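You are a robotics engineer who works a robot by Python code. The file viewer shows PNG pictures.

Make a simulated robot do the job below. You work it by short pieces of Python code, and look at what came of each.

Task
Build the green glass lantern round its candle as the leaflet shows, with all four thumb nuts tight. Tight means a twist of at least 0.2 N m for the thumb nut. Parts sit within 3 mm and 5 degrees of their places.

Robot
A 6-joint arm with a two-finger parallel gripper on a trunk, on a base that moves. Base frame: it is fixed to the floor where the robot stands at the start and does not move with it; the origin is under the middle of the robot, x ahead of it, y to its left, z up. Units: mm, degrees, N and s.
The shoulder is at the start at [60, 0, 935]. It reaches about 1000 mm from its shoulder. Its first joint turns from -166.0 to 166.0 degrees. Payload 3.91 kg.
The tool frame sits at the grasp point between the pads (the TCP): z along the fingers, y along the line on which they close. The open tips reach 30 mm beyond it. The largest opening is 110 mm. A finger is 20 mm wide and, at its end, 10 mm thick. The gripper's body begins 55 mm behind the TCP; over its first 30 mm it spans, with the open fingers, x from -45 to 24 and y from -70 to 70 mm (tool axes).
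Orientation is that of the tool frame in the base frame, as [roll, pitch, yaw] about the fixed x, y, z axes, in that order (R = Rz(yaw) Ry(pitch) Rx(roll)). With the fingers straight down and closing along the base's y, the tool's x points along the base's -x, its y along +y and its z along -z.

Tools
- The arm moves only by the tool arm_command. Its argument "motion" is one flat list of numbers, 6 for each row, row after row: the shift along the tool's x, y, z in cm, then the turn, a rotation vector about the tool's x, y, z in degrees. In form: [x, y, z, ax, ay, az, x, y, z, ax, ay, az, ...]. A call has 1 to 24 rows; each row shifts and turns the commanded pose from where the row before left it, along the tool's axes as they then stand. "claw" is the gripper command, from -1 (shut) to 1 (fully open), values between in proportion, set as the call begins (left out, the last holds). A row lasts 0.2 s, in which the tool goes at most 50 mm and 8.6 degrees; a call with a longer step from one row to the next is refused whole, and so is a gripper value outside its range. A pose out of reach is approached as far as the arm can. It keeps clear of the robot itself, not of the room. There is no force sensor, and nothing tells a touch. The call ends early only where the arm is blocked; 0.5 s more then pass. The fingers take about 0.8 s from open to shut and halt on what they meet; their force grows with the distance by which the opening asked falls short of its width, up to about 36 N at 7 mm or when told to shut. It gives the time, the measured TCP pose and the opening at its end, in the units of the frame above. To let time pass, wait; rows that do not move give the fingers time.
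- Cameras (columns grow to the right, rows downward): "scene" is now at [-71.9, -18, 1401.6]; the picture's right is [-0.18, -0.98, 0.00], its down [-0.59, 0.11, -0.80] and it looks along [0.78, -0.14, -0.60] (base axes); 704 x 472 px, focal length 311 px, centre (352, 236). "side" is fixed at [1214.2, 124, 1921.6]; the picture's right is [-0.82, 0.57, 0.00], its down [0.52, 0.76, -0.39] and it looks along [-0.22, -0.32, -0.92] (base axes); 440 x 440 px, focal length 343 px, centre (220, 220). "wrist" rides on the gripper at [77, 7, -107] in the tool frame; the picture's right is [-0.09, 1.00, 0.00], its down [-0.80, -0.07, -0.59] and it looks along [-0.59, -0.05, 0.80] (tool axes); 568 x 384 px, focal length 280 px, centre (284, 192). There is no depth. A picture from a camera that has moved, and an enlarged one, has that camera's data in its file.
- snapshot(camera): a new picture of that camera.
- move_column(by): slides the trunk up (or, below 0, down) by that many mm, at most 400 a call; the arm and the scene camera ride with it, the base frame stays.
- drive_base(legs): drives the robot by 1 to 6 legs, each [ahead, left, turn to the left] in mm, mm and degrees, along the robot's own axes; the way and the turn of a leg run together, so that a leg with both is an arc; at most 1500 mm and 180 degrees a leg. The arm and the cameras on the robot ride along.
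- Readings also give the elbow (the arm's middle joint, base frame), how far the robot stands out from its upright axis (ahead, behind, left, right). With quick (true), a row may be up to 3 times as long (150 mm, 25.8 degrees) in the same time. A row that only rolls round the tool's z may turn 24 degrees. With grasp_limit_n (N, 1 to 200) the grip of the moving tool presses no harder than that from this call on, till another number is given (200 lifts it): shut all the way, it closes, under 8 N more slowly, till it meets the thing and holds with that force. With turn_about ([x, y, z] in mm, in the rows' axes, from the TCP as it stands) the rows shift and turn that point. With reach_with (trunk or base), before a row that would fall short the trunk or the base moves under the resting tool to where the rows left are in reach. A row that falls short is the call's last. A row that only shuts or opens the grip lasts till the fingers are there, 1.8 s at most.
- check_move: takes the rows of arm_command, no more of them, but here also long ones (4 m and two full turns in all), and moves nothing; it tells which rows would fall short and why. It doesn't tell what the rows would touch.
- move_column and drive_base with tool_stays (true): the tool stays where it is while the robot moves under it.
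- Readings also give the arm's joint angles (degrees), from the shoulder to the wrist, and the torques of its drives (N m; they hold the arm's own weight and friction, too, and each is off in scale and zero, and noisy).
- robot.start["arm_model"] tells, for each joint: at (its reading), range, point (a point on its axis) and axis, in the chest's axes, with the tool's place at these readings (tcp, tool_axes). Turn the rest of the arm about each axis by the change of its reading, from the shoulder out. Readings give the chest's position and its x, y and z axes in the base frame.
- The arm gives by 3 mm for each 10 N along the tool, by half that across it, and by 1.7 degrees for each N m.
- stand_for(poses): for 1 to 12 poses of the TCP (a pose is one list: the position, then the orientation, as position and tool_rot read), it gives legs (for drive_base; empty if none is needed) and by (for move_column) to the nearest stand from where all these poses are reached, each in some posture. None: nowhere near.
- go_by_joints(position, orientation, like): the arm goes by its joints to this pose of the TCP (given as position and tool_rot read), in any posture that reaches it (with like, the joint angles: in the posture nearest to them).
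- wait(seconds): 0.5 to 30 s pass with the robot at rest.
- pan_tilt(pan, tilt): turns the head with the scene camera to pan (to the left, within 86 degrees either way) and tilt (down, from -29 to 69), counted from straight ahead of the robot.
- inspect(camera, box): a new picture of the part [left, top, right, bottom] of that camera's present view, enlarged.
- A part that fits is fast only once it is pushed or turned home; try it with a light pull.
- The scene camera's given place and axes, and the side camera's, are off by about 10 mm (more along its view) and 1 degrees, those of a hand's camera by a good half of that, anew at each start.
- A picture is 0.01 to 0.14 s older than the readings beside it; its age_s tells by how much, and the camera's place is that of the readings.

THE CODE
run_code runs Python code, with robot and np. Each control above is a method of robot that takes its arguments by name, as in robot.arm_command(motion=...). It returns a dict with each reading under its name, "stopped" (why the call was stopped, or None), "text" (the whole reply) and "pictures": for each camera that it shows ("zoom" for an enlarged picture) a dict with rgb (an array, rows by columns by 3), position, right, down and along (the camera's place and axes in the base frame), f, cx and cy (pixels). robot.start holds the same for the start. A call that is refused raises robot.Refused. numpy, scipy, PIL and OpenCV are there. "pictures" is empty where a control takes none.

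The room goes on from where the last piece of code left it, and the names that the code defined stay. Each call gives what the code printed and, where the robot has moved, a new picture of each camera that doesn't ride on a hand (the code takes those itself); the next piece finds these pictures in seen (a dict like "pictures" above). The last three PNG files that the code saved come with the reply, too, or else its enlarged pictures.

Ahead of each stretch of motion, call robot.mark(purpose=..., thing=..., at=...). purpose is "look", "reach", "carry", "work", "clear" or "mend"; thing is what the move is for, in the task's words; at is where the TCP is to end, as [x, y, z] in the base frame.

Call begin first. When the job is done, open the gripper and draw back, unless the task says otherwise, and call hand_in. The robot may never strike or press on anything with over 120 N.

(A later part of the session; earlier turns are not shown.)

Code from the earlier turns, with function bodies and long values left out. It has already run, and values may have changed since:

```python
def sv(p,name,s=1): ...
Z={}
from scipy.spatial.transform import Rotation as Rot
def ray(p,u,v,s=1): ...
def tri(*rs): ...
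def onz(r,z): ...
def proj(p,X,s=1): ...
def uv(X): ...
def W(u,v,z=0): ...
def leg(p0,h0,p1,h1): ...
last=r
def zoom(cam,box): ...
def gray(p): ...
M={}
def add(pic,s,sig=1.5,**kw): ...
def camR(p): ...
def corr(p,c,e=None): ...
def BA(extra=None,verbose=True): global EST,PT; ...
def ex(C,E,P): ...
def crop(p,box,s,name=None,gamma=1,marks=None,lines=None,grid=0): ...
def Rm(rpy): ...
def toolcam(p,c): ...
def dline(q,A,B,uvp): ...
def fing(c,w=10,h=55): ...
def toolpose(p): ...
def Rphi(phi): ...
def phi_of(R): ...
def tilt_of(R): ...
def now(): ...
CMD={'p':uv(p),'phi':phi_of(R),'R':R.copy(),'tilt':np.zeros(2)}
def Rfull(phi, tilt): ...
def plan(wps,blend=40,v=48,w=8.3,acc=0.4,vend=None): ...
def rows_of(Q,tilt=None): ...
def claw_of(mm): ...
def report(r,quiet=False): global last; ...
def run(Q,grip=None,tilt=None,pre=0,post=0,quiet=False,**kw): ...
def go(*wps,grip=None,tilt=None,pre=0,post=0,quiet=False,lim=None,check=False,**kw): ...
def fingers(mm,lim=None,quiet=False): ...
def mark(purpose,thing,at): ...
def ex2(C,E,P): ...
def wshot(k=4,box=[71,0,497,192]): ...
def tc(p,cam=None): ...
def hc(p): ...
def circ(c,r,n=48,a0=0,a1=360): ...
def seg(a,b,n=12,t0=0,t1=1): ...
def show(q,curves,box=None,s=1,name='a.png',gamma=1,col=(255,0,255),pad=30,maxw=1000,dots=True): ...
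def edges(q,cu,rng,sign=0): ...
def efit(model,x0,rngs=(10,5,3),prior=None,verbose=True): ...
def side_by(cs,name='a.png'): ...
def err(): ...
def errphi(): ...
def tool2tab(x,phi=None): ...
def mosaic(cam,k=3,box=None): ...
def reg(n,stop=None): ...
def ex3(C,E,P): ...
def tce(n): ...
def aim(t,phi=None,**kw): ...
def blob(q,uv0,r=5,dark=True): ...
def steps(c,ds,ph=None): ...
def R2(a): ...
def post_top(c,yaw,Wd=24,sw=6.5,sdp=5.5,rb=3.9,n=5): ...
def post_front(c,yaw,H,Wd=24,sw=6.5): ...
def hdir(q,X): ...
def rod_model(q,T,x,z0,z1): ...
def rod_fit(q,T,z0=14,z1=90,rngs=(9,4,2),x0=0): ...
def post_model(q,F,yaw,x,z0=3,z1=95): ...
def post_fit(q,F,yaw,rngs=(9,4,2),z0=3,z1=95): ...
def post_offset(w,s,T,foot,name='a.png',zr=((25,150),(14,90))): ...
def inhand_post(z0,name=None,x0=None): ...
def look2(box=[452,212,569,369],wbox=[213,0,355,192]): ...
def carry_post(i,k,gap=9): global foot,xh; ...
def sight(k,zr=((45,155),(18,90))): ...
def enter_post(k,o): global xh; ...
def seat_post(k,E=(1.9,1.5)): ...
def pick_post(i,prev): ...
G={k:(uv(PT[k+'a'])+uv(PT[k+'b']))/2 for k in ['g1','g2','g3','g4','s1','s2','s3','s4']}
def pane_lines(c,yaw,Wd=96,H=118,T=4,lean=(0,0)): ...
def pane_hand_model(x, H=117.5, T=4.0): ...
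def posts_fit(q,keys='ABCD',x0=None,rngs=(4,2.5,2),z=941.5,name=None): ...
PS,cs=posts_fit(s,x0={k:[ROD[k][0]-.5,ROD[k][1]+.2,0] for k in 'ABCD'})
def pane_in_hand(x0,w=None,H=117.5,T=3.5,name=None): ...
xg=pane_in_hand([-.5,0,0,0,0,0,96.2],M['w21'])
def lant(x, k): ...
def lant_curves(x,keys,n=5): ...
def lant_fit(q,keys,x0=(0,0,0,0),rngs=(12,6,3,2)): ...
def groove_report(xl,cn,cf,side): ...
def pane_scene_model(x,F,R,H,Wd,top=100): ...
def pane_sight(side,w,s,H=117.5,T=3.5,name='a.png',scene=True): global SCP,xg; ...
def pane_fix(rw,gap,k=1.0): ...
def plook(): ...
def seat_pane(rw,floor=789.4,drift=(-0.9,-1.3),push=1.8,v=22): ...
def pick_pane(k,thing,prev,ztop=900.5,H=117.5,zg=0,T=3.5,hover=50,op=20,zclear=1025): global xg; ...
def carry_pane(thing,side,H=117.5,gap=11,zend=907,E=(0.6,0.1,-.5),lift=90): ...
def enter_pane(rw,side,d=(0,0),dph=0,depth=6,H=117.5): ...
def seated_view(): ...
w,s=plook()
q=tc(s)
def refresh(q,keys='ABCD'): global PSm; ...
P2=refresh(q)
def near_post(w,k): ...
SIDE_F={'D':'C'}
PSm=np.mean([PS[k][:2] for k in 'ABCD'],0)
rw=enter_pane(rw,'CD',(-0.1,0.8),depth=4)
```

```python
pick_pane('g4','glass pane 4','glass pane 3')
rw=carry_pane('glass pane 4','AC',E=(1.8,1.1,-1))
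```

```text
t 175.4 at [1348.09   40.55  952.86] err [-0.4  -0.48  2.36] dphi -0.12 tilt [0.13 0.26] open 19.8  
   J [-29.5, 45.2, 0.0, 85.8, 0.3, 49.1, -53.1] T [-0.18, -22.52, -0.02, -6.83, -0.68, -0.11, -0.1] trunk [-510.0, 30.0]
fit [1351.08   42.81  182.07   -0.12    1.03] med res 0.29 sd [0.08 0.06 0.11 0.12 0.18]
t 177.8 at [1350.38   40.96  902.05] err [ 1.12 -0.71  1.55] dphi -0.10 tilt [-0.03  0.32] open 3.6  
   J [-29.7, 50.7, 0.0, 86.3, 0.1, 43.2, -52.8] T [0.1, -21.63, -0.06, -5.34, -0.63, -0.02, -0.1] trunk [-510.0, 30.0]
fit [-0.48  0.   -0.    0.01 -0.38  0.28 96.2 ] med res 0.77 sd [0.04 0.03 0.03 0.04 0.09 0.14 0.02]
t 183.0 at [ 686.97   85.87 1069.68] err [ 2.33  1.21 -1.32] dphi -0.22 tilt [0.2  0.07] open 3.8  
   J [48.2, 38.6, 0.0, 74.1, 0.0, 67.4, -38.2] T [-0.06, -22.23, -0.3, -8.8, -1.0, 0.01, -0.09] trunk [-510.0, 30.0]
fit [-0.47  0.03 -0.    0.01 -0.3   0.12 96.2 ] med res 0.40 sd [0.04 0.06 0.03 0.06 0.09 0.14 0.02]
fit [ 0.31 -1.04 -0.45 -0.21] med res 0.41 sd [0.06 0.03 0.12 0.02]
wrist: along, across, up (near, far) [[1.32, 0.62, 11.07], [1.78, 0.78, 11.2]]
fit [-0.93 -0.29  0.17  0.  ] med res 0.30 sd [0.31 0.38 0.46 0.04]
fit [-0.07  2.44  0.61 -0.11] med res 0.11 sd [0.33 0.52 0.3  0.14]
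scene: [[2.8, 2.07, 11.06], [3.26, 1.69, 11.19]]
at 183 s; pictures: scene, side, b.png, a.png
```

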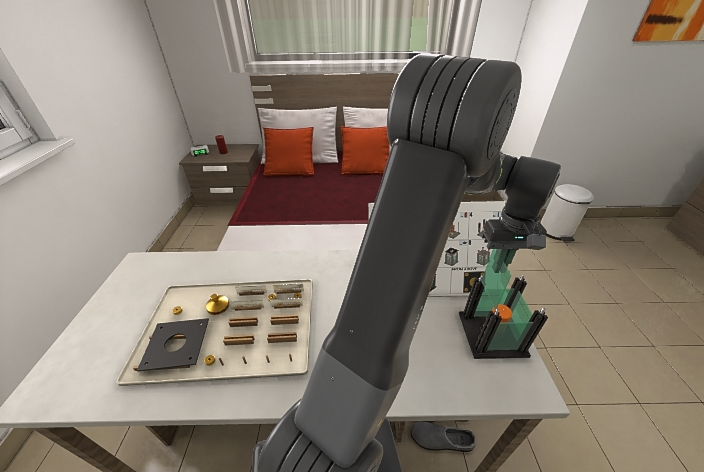

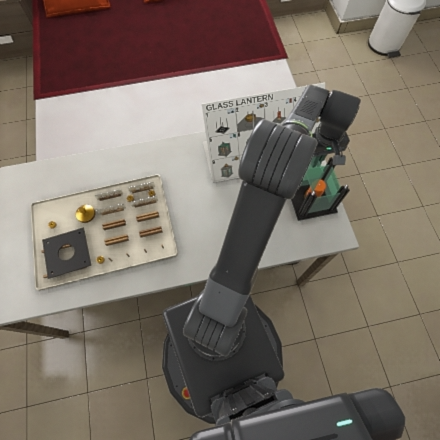

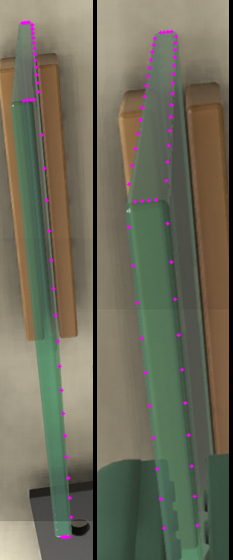

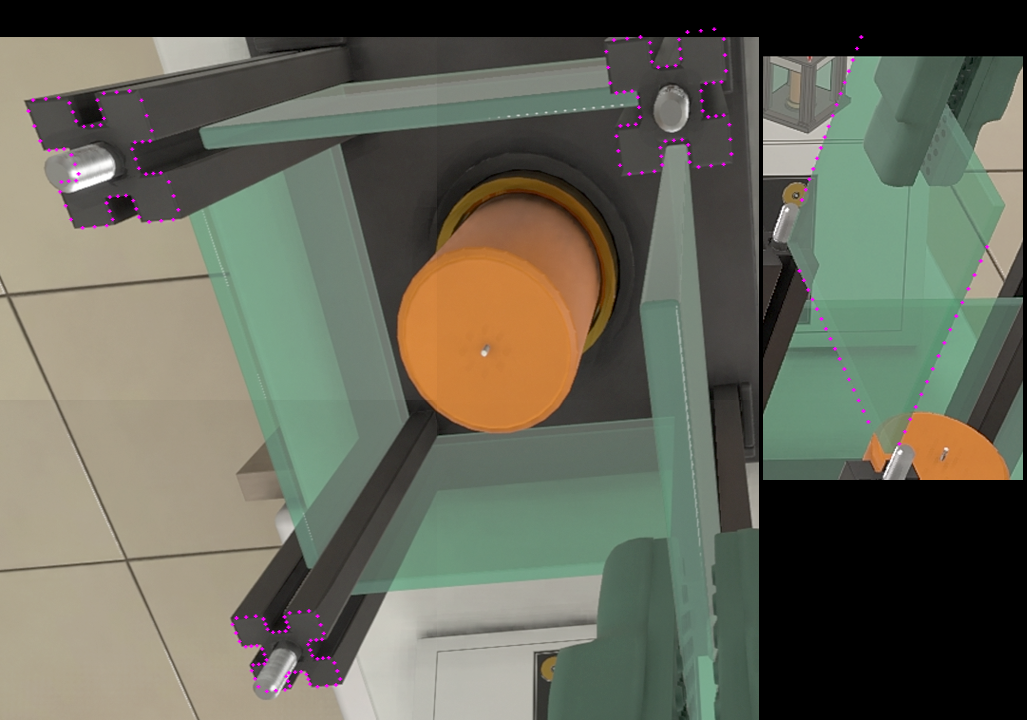

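```python
xg[2]=1.6
go(CMD['p']+[-0.65,-0.85,-6.2],v=3)
rw=pane_sight('AC',*plook())
```

```text
t 184.1 at [ 687.3    85.86 1063.38] err [ 3.31  2.05 -1.42] dphi -0.13 tilt [0.22 0.15] open 3.8  
   J [48.1, 39.1, 0.0, 74.4, 0.0, 66.7, -38.1] T [0.1, -22.33, -0.16, -8.83, -0.88, -0.1, -0.14] trunk [-510.0, 30.0]
fit [-0.82  0.    1.6   0.   -0.12  0.08 96.2 ] med res 0.28 sd [0.04 0.02 0.03 0.03 0.09 0.1  0.02]
fit [ 0.57  0.05 -0.58 -0.09] med res 0.39 sd [0.05 0.03 0.11 0.02]
wrist: along, across, up (near, far) [[0.12, 0.67, 3.43], [0.58, 0.8, 3.29]]
fit [-1.14 -0.43 -0.04 -0.01] med res 0.30 sd [0.32 0.39 0.46 0.05]
fit [-1.41 -0.05  0.53 -0.05] med res 0.14 sd [0.3  0.48 0.3  0.13]
scene: [[0.46, 1.08, 3.42], [0.92, 0.98, 3.28]]
at 184 s; pictures: scene, side, a.png
```

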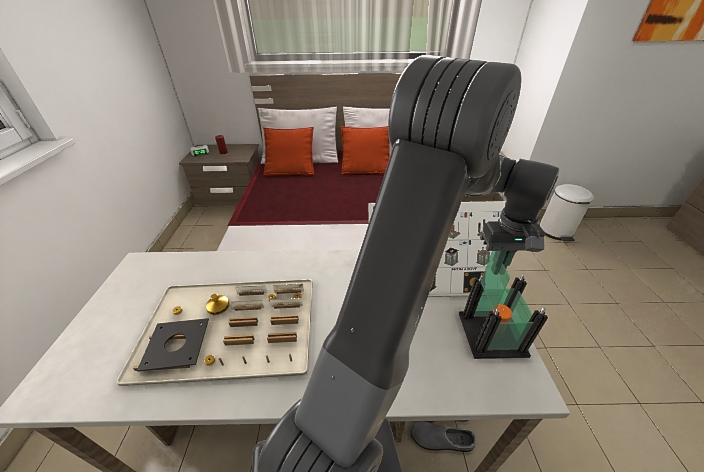

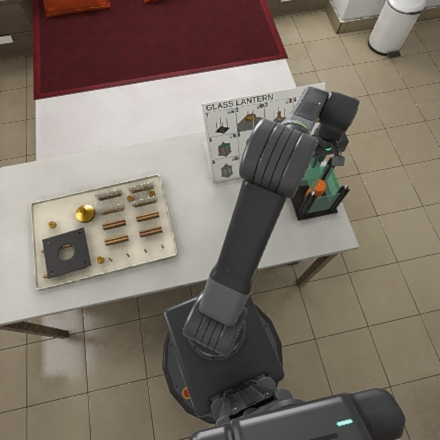

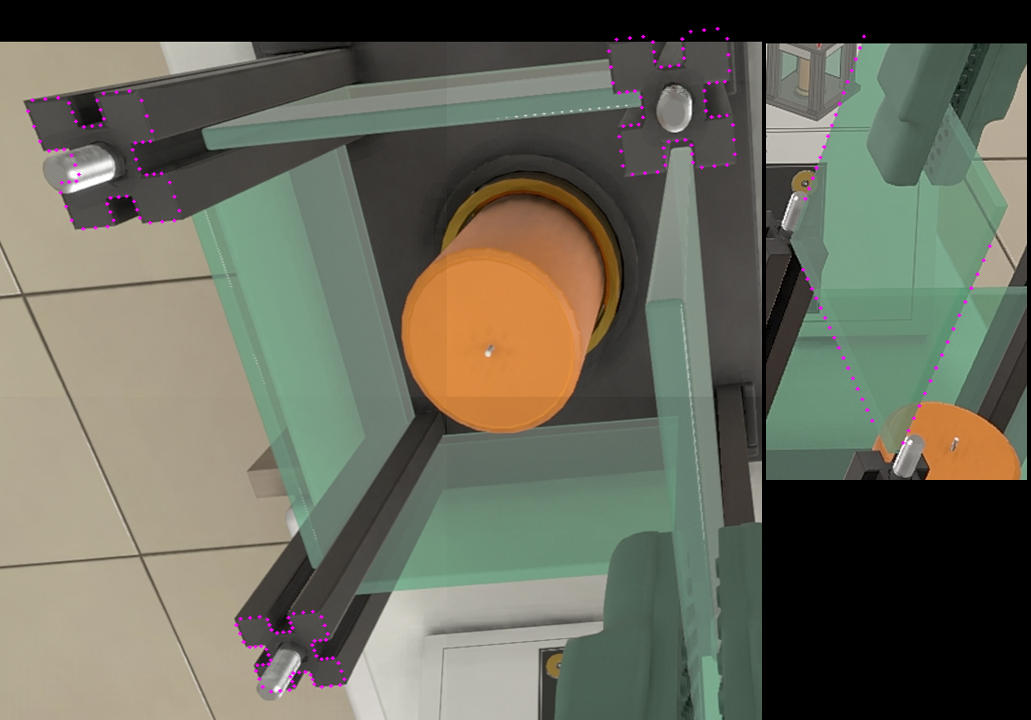

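```python
rw=enter_pane(rw,'AC',(-0.55,-0.45),depth=4)
```

```text
t 185.5 at [ 685.42   86.48 1058.4 ] err [1.97 3.12 0.95] dphi -0.21 tilt [-0.08  0.16] open 3.8  
   J [48.1, 39.6, 0.0, 74.8, -0.3, 65.6, -37.9] T [0.05, -23.02, 0.15, -8.77, -1.03, -0.12, -0.08] trunk [-510.0, 30.0]
fit [-0.7   0.01  1.6   0.01  1.14  0.57 96.2 ] med res 0.38 sd [0.04 0.03 0.03 0.03 0.11 0.13 0.02]
fit [-0.28  0.22  1.09 -0.13] med res 0.50 sd [0.06 0.03 0.12 0.02]
wrist: along, across, up (near, far) [[2.01, -0.46, -2.69], [2.48, -0.39, -3.89]]
fit [-1.24 -0.7  -0.24 -0.01] med res 0.29 sd [0.3  0.38 0.44 0.04]
fit [-1.24 -1.3  -1.33 -0.02] med res 0.20 sd [0.29 0.48 0.3  0.17]
scene: [[1.51, -0.61, -2.7], [1.98, -0.79, -3.9]]
at 186 s; pictures: scene, side, a.png
```

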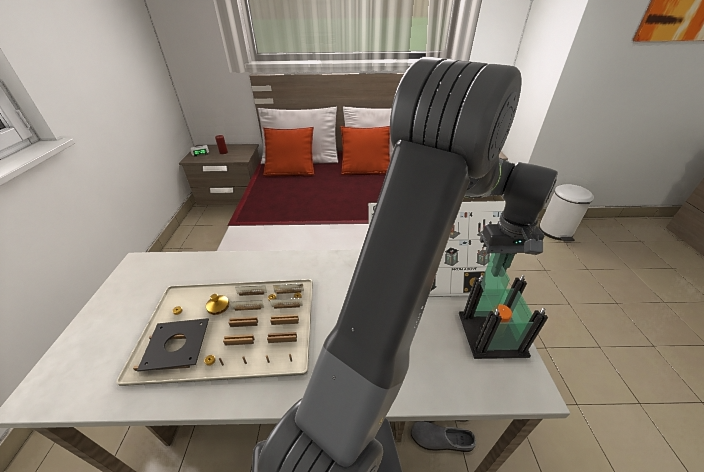

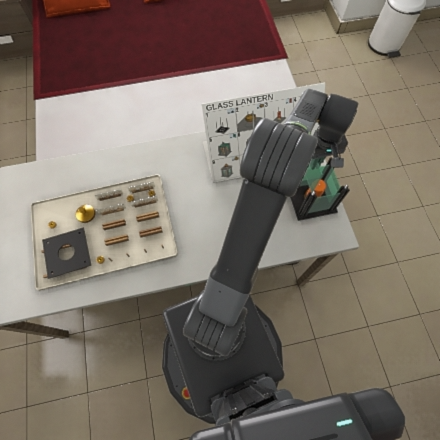

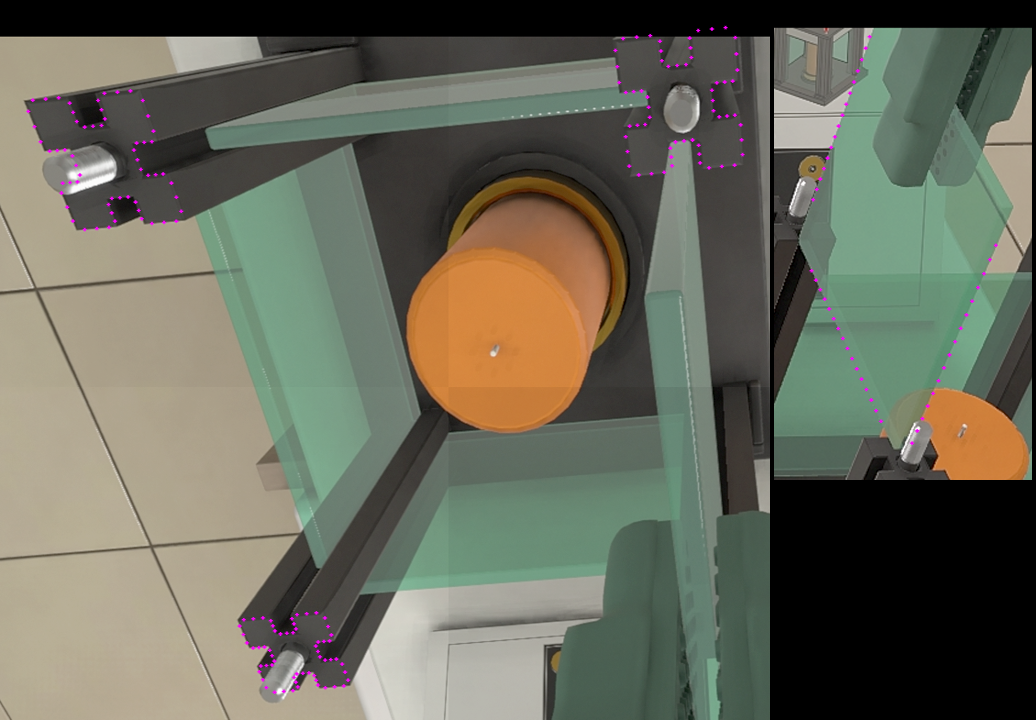

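```python
rw[:,0]=0.6; rw[:,1]=-0.3
seat_pane(rw,drift=(-.4,-.6)); seated_view()
```

```text
t 188.2 at [686.58  85.9  909.59] err [3.35 3.5  2.76] dphi -0.13 tilt [-0.16  0.17] open 3.8  
   J [48.0, 52.7, 0.0, 79.8, -0.4, 47.4, -37.7] T [-0.79, -22.31, 0.02, -7.34, -0.39, -0.36, -0.12] trunk [-510.0, 30.0]
at 188 s; pictures: scene, side, a.png
```

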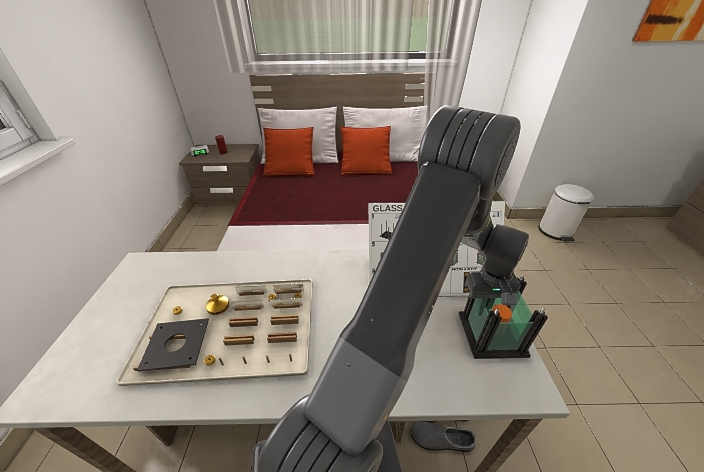

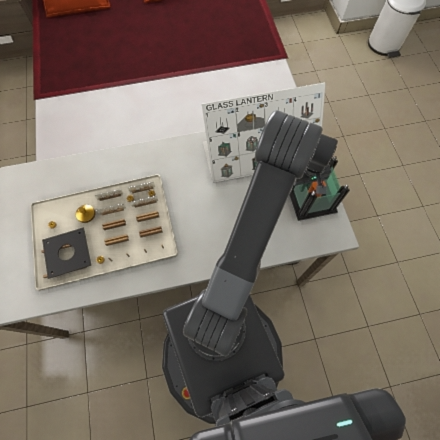

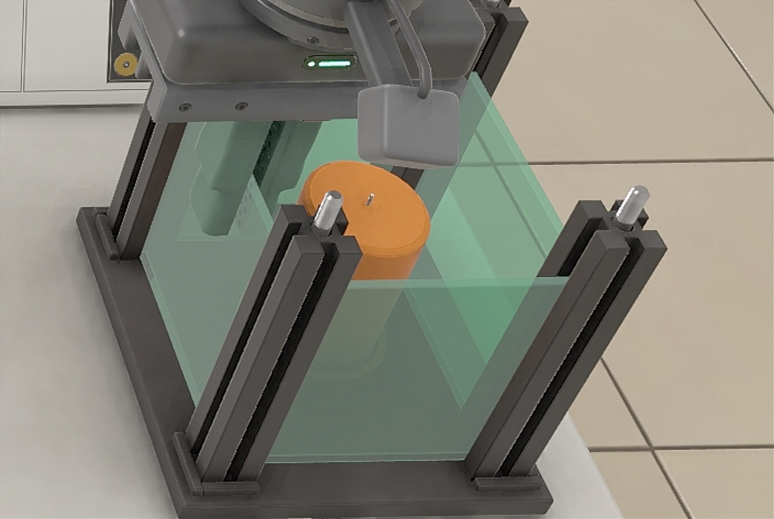

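```python
M['sc30']=mosaic('scene',6,[200,272,317,350]); s=tc(M['sc30'])
c=G['s1']; R=R2(2.7)
cs=[np.array([c*[1,1,0]+R@[x,y,0]+[0,0,z] for z in range(783,816,4)]) for x,y in [(38,7.5),(-48,1.75)]]
show(s,cs,[180,40,680,260],3,gamma=.8);
s1_=tc(Z['s1'],'scene'); show(s1_,[np.array([G['s3']*[1,1,0]+R@[-38,y,0]+[0,0,z] for z in range(783,816,4)]) for y in (-8,)],[430,220,580,410],4,name='b.png');
```

```text
at 188 s; pictures: a.png, b.png
```

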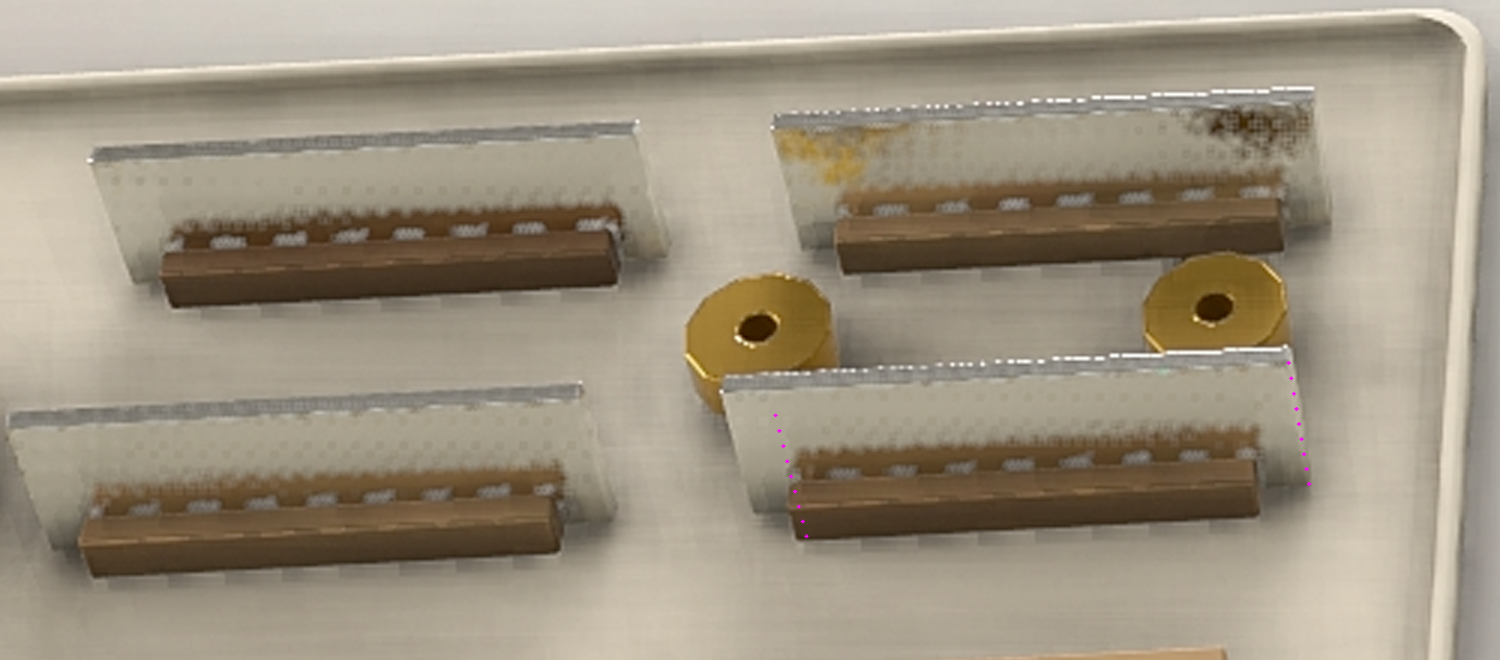

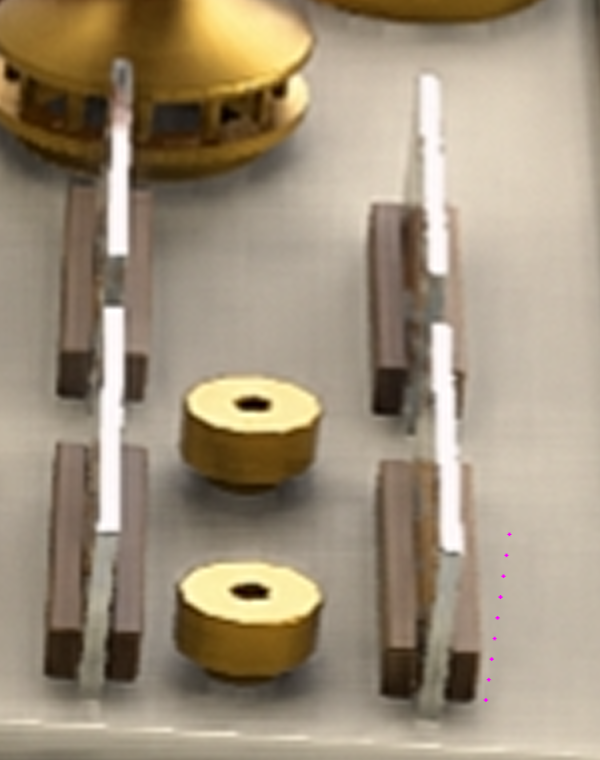

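```python
def plook(): 
    M['lw']=wshot(box=[0,0,568,192]); M['ls']=mosaic('scene',6,[447,255,564,333]); return M['lw'],M['ls']
def hover_strip(k,thing,prev):
    mark('clear',prev,(*CMD['p'][:2],1010))
    fingers(20,quiet=True)
    c=CMD['p'].copy(); P=G[k]; ph0=CMD['phi']
    mark('reach',thing,(P[0],P[1],829))
    t=np.r_[P[:2]+[0.8,0.8]-[1.0,0.3],872]
    go((c[0],c[1],1025,ph0),(800,c[1]+(t[1]-c[1])*.2,1025),(t[0]-15,t[1]+2,930,182.6),(*t,182.6),blend=[35,60,45],v=49.5,tilt=(0,0))
    w=wshot(box=[213,0,355,288]); q=tc(w)
    def mdl(x):
        L=pane_lines([x[0],x[1],815.3],x[2],96.2,32,3.5,(0,x[3])); return [(q,L[i]) for i in (0,1,4,5,6)]
    x=efit(mdl,[P[0]+.8,P[1]+.8,182.7,0],rngs=(12,5,3),prior=[9,9,.3,1])
    show(q,[m[1] for m in mdl(x)],maxw=1000,name='b.png'); print(P)
    return x
xs_=hover_strip('s1','top strip 1','glass pane 4')
```

```text
t 193.2 at [1233.51  -23.32  873.25] err [1.19 0.98 1.25] dphi 0.01 tilt [0.2  0.32] open 19.6  
   J [-14.8, 54.6, 0.0, 84.6, 0.4, 41.0, -67.9] T [0.4, -24.41, -0.02, -6.02, -0.52, 0.05, -0.23] trunk [-510.0, 30.0]
fit [1234.39  -23.74  182.75    0.  ] med res 0.58 sd [0.06 0.05 0.12 1.  ]
[1232.53  -24.79  816.15]
at 193 s; pictures: scene, side, b.png
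```

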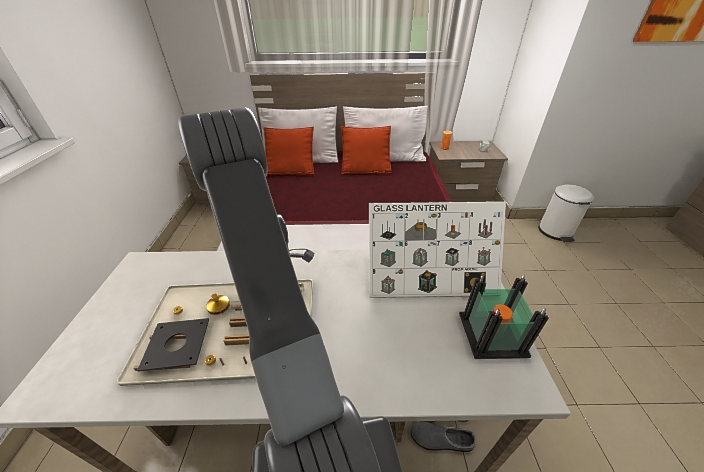

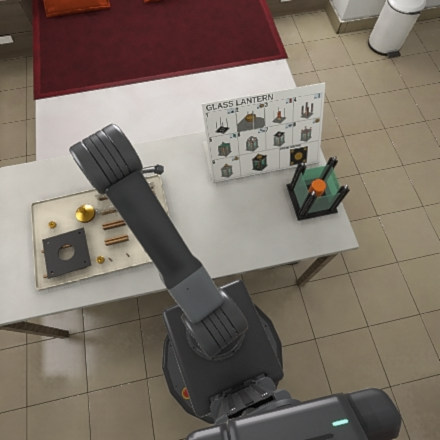

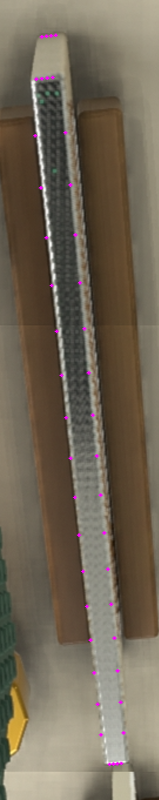

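```python
M['w31']=wshot(box=[71,0,497,288])
def pane_hand_model(x,H=117.5,T=3.5):
    R=Rot.from_rotvec([-x[5]/H,x[4]/H,0]).as_matrix()@R2(x[3]); h=x[6]/2; t=T/2
    L=[((14,t,0),(h,t,0),10),((14,-t,0),(h,-t,0),10),((h,t,0),(h,t,H),14 if H>50 else 8),((h,-t,0),(h,-t,H),14 if H>50 else 8),((h,-t*.6,0),(h,t*.6,0),5),((h,-t*.6,H),(h,t*.6,H),5),((-40,-t,0),(-12,-t,0),6)]
    return [seg(a,b,n,.06,.94)@R.T+x[:3] for a,b,n in L]
def pane_in_hand(x0,w=None,H=117.5,T=3.5,name=None,free=False):
    if not free: return np.array(x0,float)
    w=w or wshot(box=[213,0,355,192]); h=hc(w); x0=np.array(x0,float); x0[1]=0; x0[3]=0
    def mdl(x):
        c=pane_hand_model(x,H,T); return [(h,c[i]) for i in (0,1,2,3,4,5)]
    x=efit(mdl,x0,rngs=(14,5,2.5),prior=[9,.03,.03,.03,.1,.03,.02])
    if name: show(h,pane_hand_model(x,H,T)[:6],maxw=700,name=name)
    return x
def grip_strip(k,x):
    global xg
    P=G[k]; assert np.abs(x[:2]-P[:2]).max()<4,x
    t=np.r_[x[:2]*.6+.4*(P[:2]+[1.4,0.9])-[1.0,0.4],828.0]
    go((t[0],t[1],t[2]+25,182.6),(*t,182.6),v=22,quiet=True)
    z1=uv(now()[0])[2]; fingers(0,lim=25); z=(z1+uv(now()[0])[2])/2
    xg=pane_in_hand([0,0,z-815.3,0,0,0,96.2],None,32,3.5,'b.png',True)
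    assert abs(last['opening']-3.5)<1 and abs(xg[0])<4
grip_strip('s1',xs_)
rw=carry_pane('top strip 1','AB',H=32,zend=952,E=(1.8,1.2,-1),lift=70)
xg2=pane_in_hand(xg,M['lw'],32,3.5,'b.png',True)
```

```text
t 195.5 at [1234.67  -23.33  827.94] err [ 1.47  0.86 -0.06] dphi 0.04 tilt [0.1  0.06] open 2.9  
   J [-15.0, 59.7, 0.0, 84.2, 0.0, 36.0, -67.5] T [0.49, -25.6, 0.17, -4.83, -0.61, 0.01, -0.12] trunk [-510.0, 30.0]
fit [-0.38 -0.31 12.62  0.    0.51  0.38 96.2 ] med res 0.43 sd [0.04 0.05 0.03 0.03 0.06 0.13 0.02]
t 200.4 at [630.62  30.16 997.6 ] err [ 0.64  1.4  -0.52] dphi 0.00 tilt [-0.14  0.11] open 2.8  
   J [48.9, 52.5, 0.0, 61.4, -0.3, 65.9, -128.8] T [0.04, -26.39, -0.07, -8.62, -0.95, -0.1, -0.08] trunk [-510.0, 30.0]
fit [ 0.13  0.06  0.36 -0.11] med res 0.24 sd [0.02 0.03 0.08 0.02]
wrist: along, across, up (near, far) [[1.23, 0.19, 12.01], [1.53, 0.99, 10.23]]
fit [-1.11 -0.52 -0.08  0.  ] med res 0.39 sd [0.33 0.4  0.47 0.05]
fit [-1.48 -0.37 -0.46 -0.15] med res 0.28 sd [0.31 0.38 0.31 0.27]
scene: [[1.58, 0.62, 11.99], [1.88, 0.97, 10.21]]
fit [-0.26 -0.23 12.62 -0.    0.8   0.37 96.2 ] med res 0.78 sd [0.04 0.06 0.03 0.03 0.07 0.03 0.02]
at 200 s; pictures: scene, side, a.png, b.png
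```

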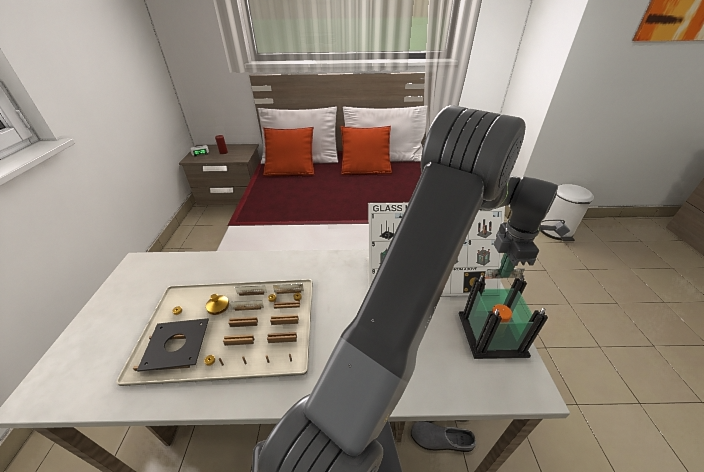

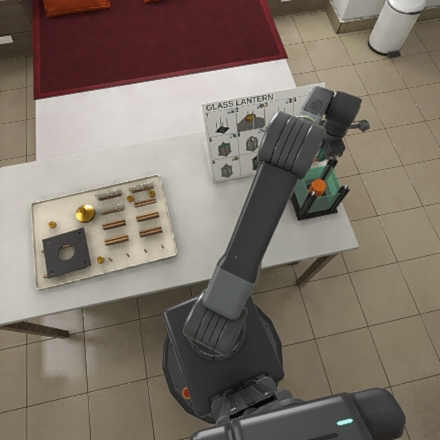

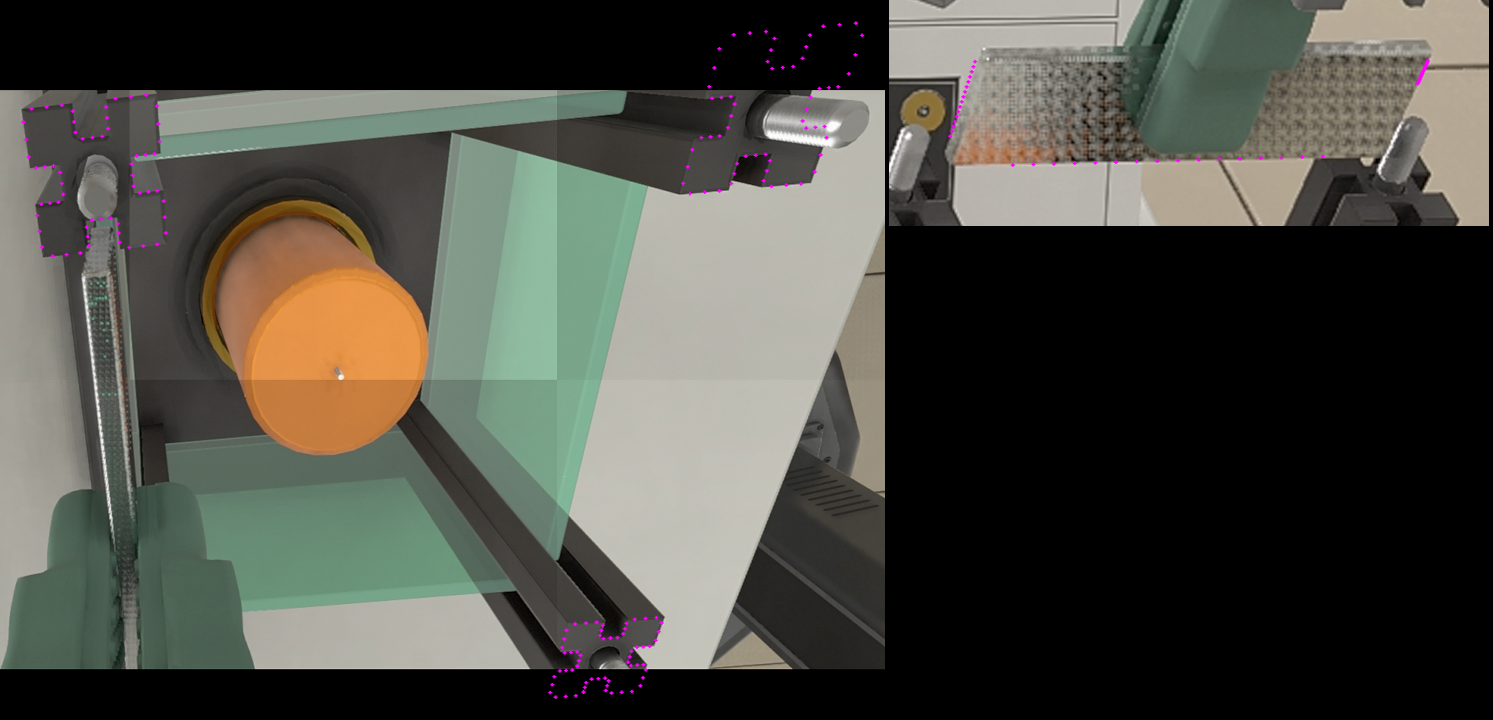

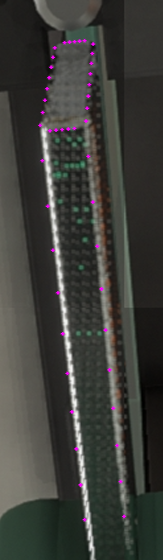

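```python
TT=3.0
xg=np.array([-.1,0,12.62,0,0,0,96.2])
def plook(): 
    M['lw']=wshot(box=[0,0,568,288]); M['ls']=mosaic('scene',6,[447,255,564,333]); return M['lw'],M['ls']
go(list(CMD['p']+[0.5,-0.05,-7.8])+[CMD['phi']-.25],v=3.5)
rw=pane_sight('AB',*plook(),H=32,T=3)
```

```text
t 201.4 at [632.09  30.9  990.64] err [1.6  2.19 0.32] dphi -0.29 tilt [-0.03  0.21] open 2.8  
   J [48.9, 53.0, 0.0, 61.8, -0.3, 65.2, -128.2] T [-0.24, -26.65, -0.02, -8.94, -0.97, -0.06, -0.13] trunk [-510.0, 30.0]
fit [ 0.95  0.6   0.23 -0.16] med res 0.43 sd [0.02 0.03 0.07 0.02]
wrist: along, across, up (near, far) [[0.22, 0.8, 4.32], [0.5, 0.76, 4.27]]
fit [-1.24 -0.64 -0.23 -0.05] med res 0.37 sd [0.33 0.41 0.49 0.05]
fit [-2.13 -0.98 -0.46  0.14] med res 0.06 sd [0.25 0.32 0.3  0.15]
scene: [[0.26, 1.04, 4.31], [0.55, 1.04, 4.27]]
at 201 s; pictures: scene, side, a.png
```

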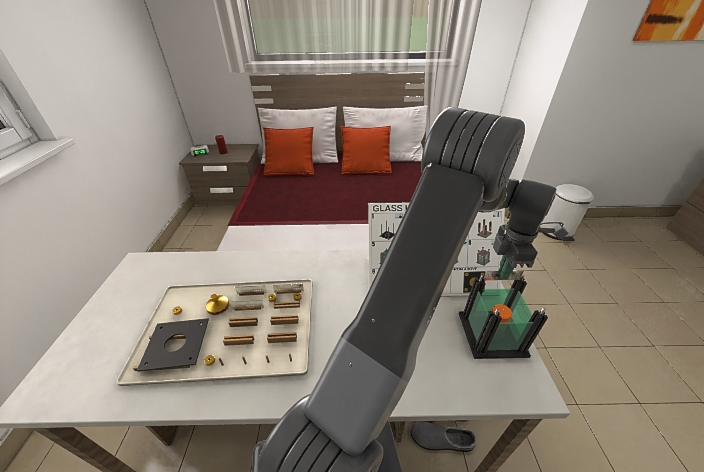

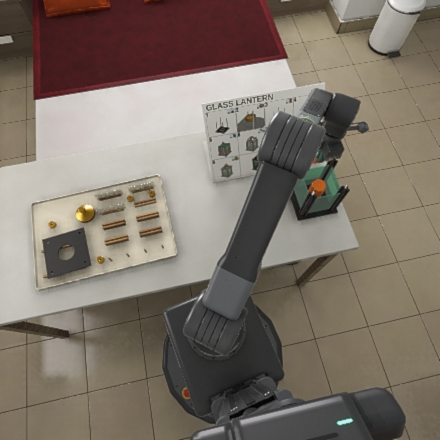

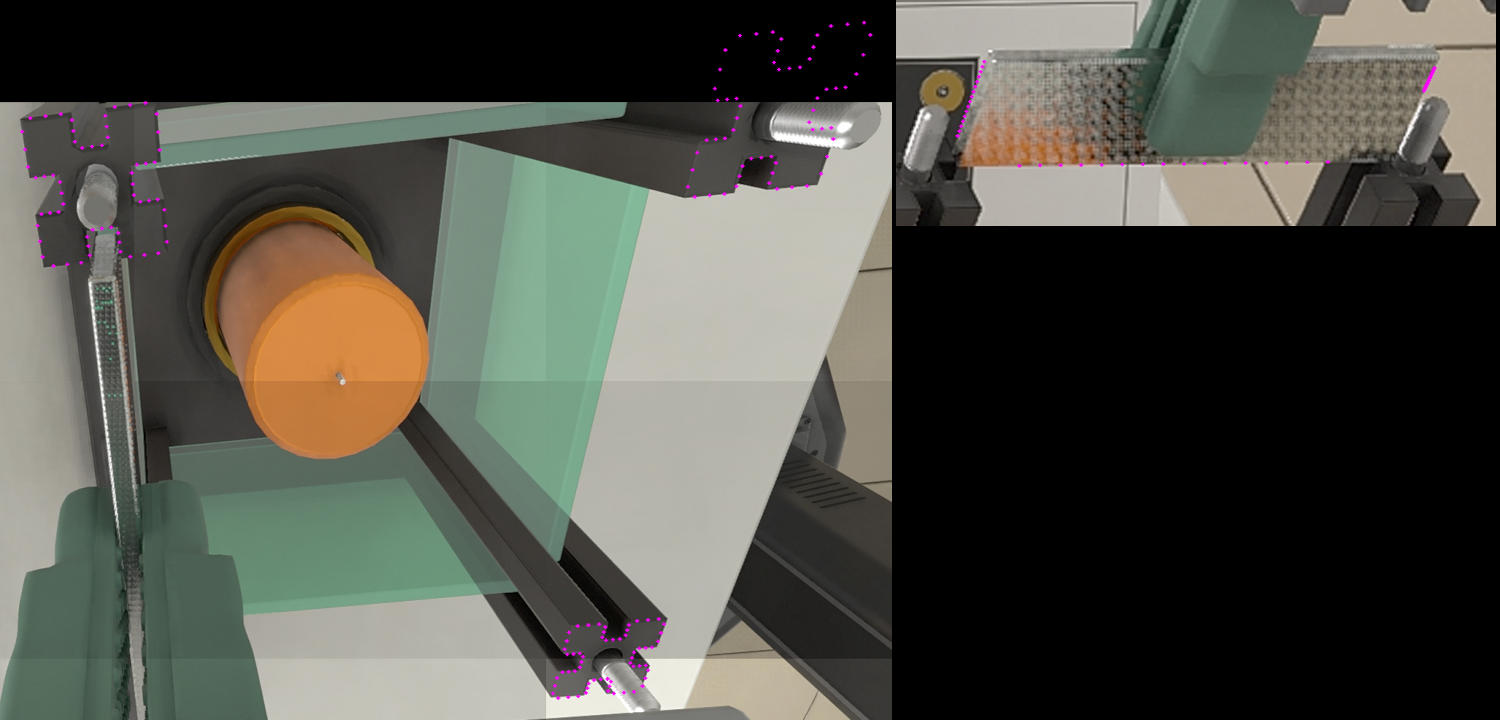

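```python
def put_strip(rw,side,d,dph=0):
    rw=enter_pane(rw,side,d,dph,depth=4,H=32)
    ok=rw[:,2].mean()<-2.6
    print('entered' if ok else 'NOT entered')
    if ok:
        seat_pane(rw,floor=907,drift=(-.1,-.2),push=1.6,v=10); seated_view()
    return rw
rw=put_strip(rw,'AB',(0.1,-0.6))
```

```text
t 202.6 at [631.05  29.69 982.25] err [0.46 1.58 0.22] dphi -0.32 tilt [-0.16  0.27] open 2.8  
   J [48.8, 53.7, 0.0, 62.0, -0.3, 64.3, -128.2] T [-0.12, -27.28, -0.08, -8.45, -0.93, -0.13, -0.09] trunk [-510.0, 30.0]
fit [-0.35  0.01  0.47 -0.19] med res 0.45 sd [0.02 0.03 0.07 0.02]
wrist: along, across, up (near, far) [[0.03, 0.23, -4.2], [0.32, 0.19, -4.47]]
fit [-1.24 -0.59 -0.19 -0.08] med res 0.35 sd [0.31 0.39 0.47 0.04]
fit [-1.8  -0.44 -0.63 -1.62] med res 0.11 sd [0.3  0.42 0.31 0.2 ]
scene: [[1.02, 1.84, -4.17], [1.38, -1.11, -4.45]]
entered
t 204.6 at [630.39  30.11 952.69] err [-0.2   2.33  2.43] dphi -0.29 tilt [0.01 0.17] open 2.8  
   J [49.0, 56.1, 0.0, 62.7, -0.2, 61.2, -128.4] T [-0.2, -23.2, -0.35, -5.89, -0.47, -0.23, -0.11] trunk [-510.0, 30.0]
at 205 s; pictures: scene, side, a.png
```

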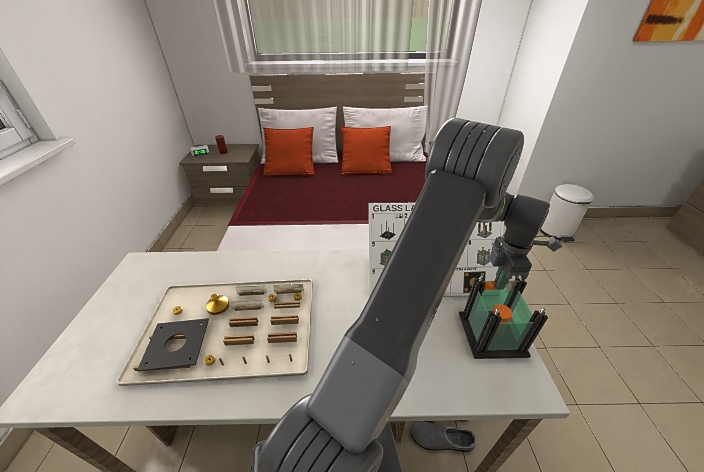

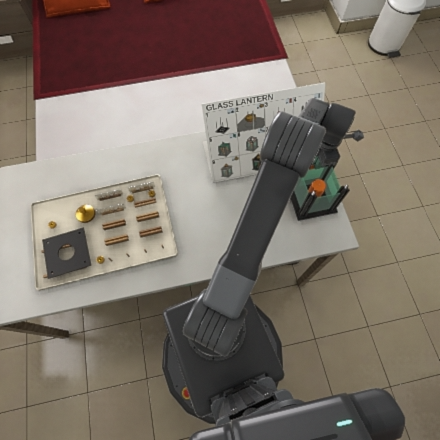

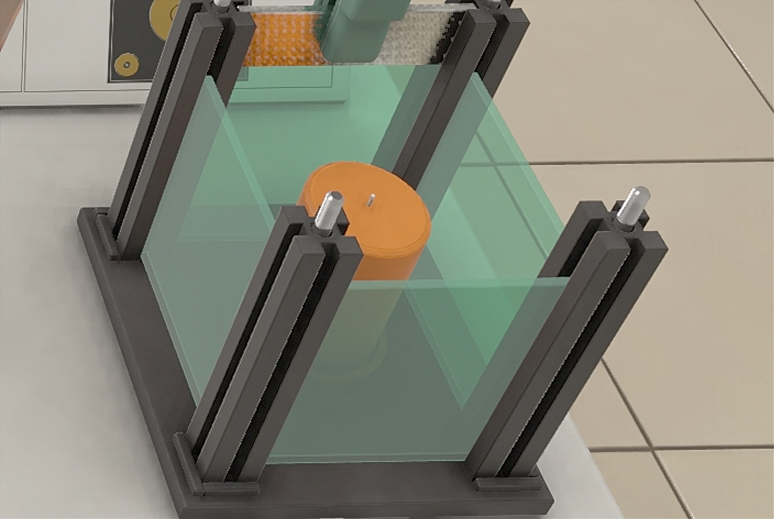

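```python
def grip_strip(k,x):
    global xg
    P=G[k]; assert np.abs(x[:2]-P[:2]).max()<4,x
    t=np.r_[x[:2]*.6+.4*(P[:2]+[1.4,0.9])-[1.0,0.4],828.0]
    go((t[0],t[1],t[2]+25,182.6),(*t,182.6),v=22,quiet=True)
    z1=uv(now()[0])[2]; fingers(0,lim=25); z=(z1+uv(now()[0])[2]+828)/3
    x=pane_in_hand([0,0,z-815.3,0,0,0,96.2],None,32,3.0,'b.png',True)
    xg=np.array([x[0]+.5*np.clip(x[4],-.6,.6),0,x[2],0,0,0,96.2])
    assert abs(last['opening']-3)<1 and abs(xg[0])<4
xs_=hover_strip('s3','top strip 2','top strip 1')
grip_strip('s3',xs_)
rw=carry_pane('top strip 2','BD',H=32,zend=952,E=(2.6,2.0,-1),lift=70,gap=9)
```

```text
t 209.9 at [1236.65  -85.69  872.78] err [ 1.2  -1.52  0.78] dphi -0.30 tilt [0.08 0.37] open 20.0  
   J [-12.6, 59.3, 0.0, 72.7, 0.2, 48.2, -69.8] T [0.2, -27.32, -0.06, -6.43, -0.67, -0.08, -0.15] trunk [-510.0, 30.0]
fit [1236.45  -84.08  182.2     0.  ] med res 0.91 sd [0.06 0.08 0.13 1.  ]
[1235.65  -84.67  815.7 ]
t 213.1 at [1236.66  -84.65  829.53] err [ 0.97 -0.3   1.53] dphi -0.32 tilt [-0.04  0.25] open 2.9  
   J [-12.7, 63.7, 0.0, 72.5, -0.1, 44.0, -69.5] T [0.18, -27.23, -0.07, -6.48, -0.58, 0.02, -0.1] trunk [-510.0, 30.0]
fit [-0.76 -0.08 13.57 -0.    0.63  0.   96.2 ] med res 0.78 sd [0.04 0.05 0.03 0.03 0.07 0.03 0.02]
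t 218.4 at [576.59  85.59 998.08] err [2.58 2.34 1.01] dphi -0.20 tilt [-0.2   0.11] open 2.9  
   J [56.1, 53.1, 0.0, 60.3, -0.3, 66.5, -45.9] T [-0.01, -27.08, -0.22, -8.54, -0.89, -0.1, -0.08] trunk [-510.0, 30.0]
fit [ 0.23 -0.77 -0.02 -0.21] med res 0.40 sd [0.03 0.03 0.06 0.02]
wrist: along, across, up (near, far) [[0.96, -0.25, 11.13], [1.07, -0.09, 10.94]]
fit [-1.57 -1.02 -0.73 -0.02] med res 0.36 sd [0.32 0.4  0.48 0.04]
fit [-1.12  0.75 -0.72 -0.12] med res 0.09 sd [0.28 0.33 0.3  0.11]
scene: [[2.14, 0.7, 11.12], [2.25, 0.33, 10.93]]
at 218 s; pictures: scene, side, b.png, a.png
```

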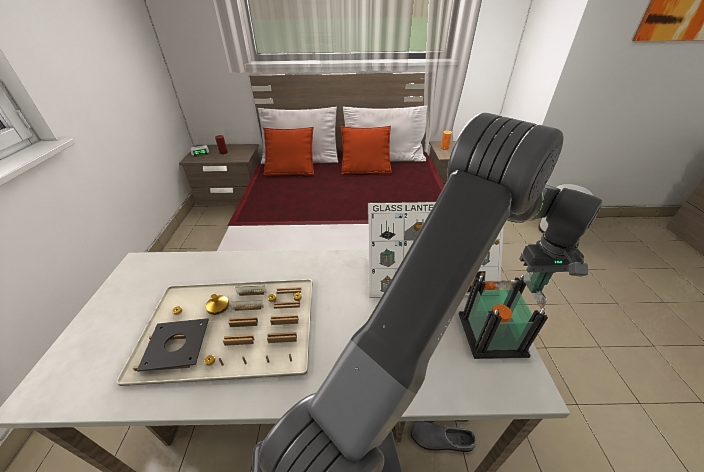

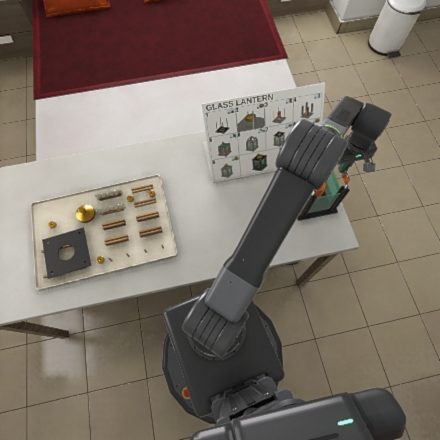

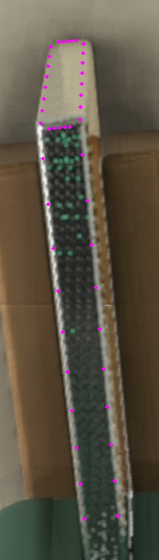

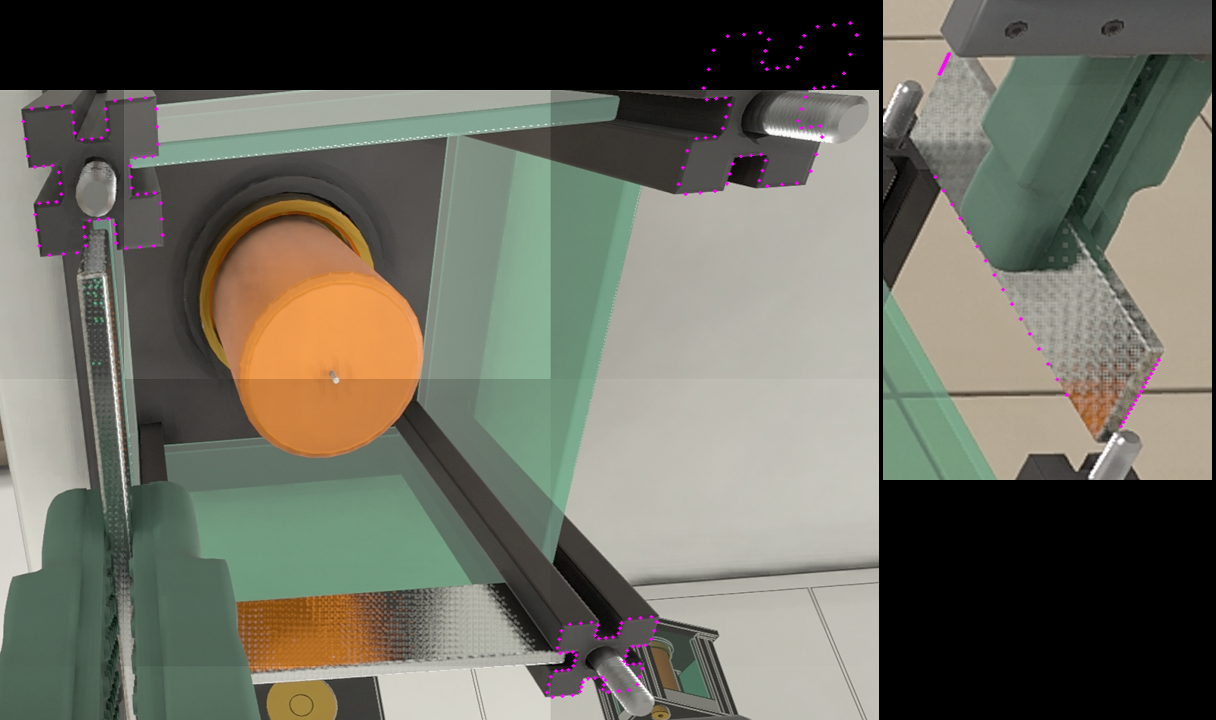

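```python
xg[2]+=1.0
go(CMD['p']+[-0.15,-0.55,-7],v=3.5)
rw=pane_sight('BD',*plook(),H=32,T=3)
```

```text
t 219.4 at [574.94  84.74 989.9 ] err [ 1.09  2.04 -0.16] dphi -0.18 tilt [-0.17  0.09] open 2.9  
   J [56.1, 53.8, 0.0, 60.3, -0.3, 65.8, -45.9] T [0.58, -27.27, 0.15, -8.76, -0.87, -0.1, -0.1] trunk [-510.0, 30.0]
fit [-0.55 -0.6  -0.26 -0.18] med res 0.43 sd [0.03 0.03 0.06 0.02]
wrist: along, across, up (near, far) [[-0.04, -1.09, 2.17], [0.07, -0.95, 2.02]]
fit [-1.53 -1.06 -0.85 -0.02] med res 0.42 sd [0.33 0.42 0.5  0.05]
fit [-1.08 -0.4  -0.59 -0.01] med res 0.12 sd [0.27 0.33 0.3  0.13]
scene: [[0.17, -1.05, 2.17], [0.28, -1.2, 2.02]]
at 219 s; pictures: scene, side, a.png
```

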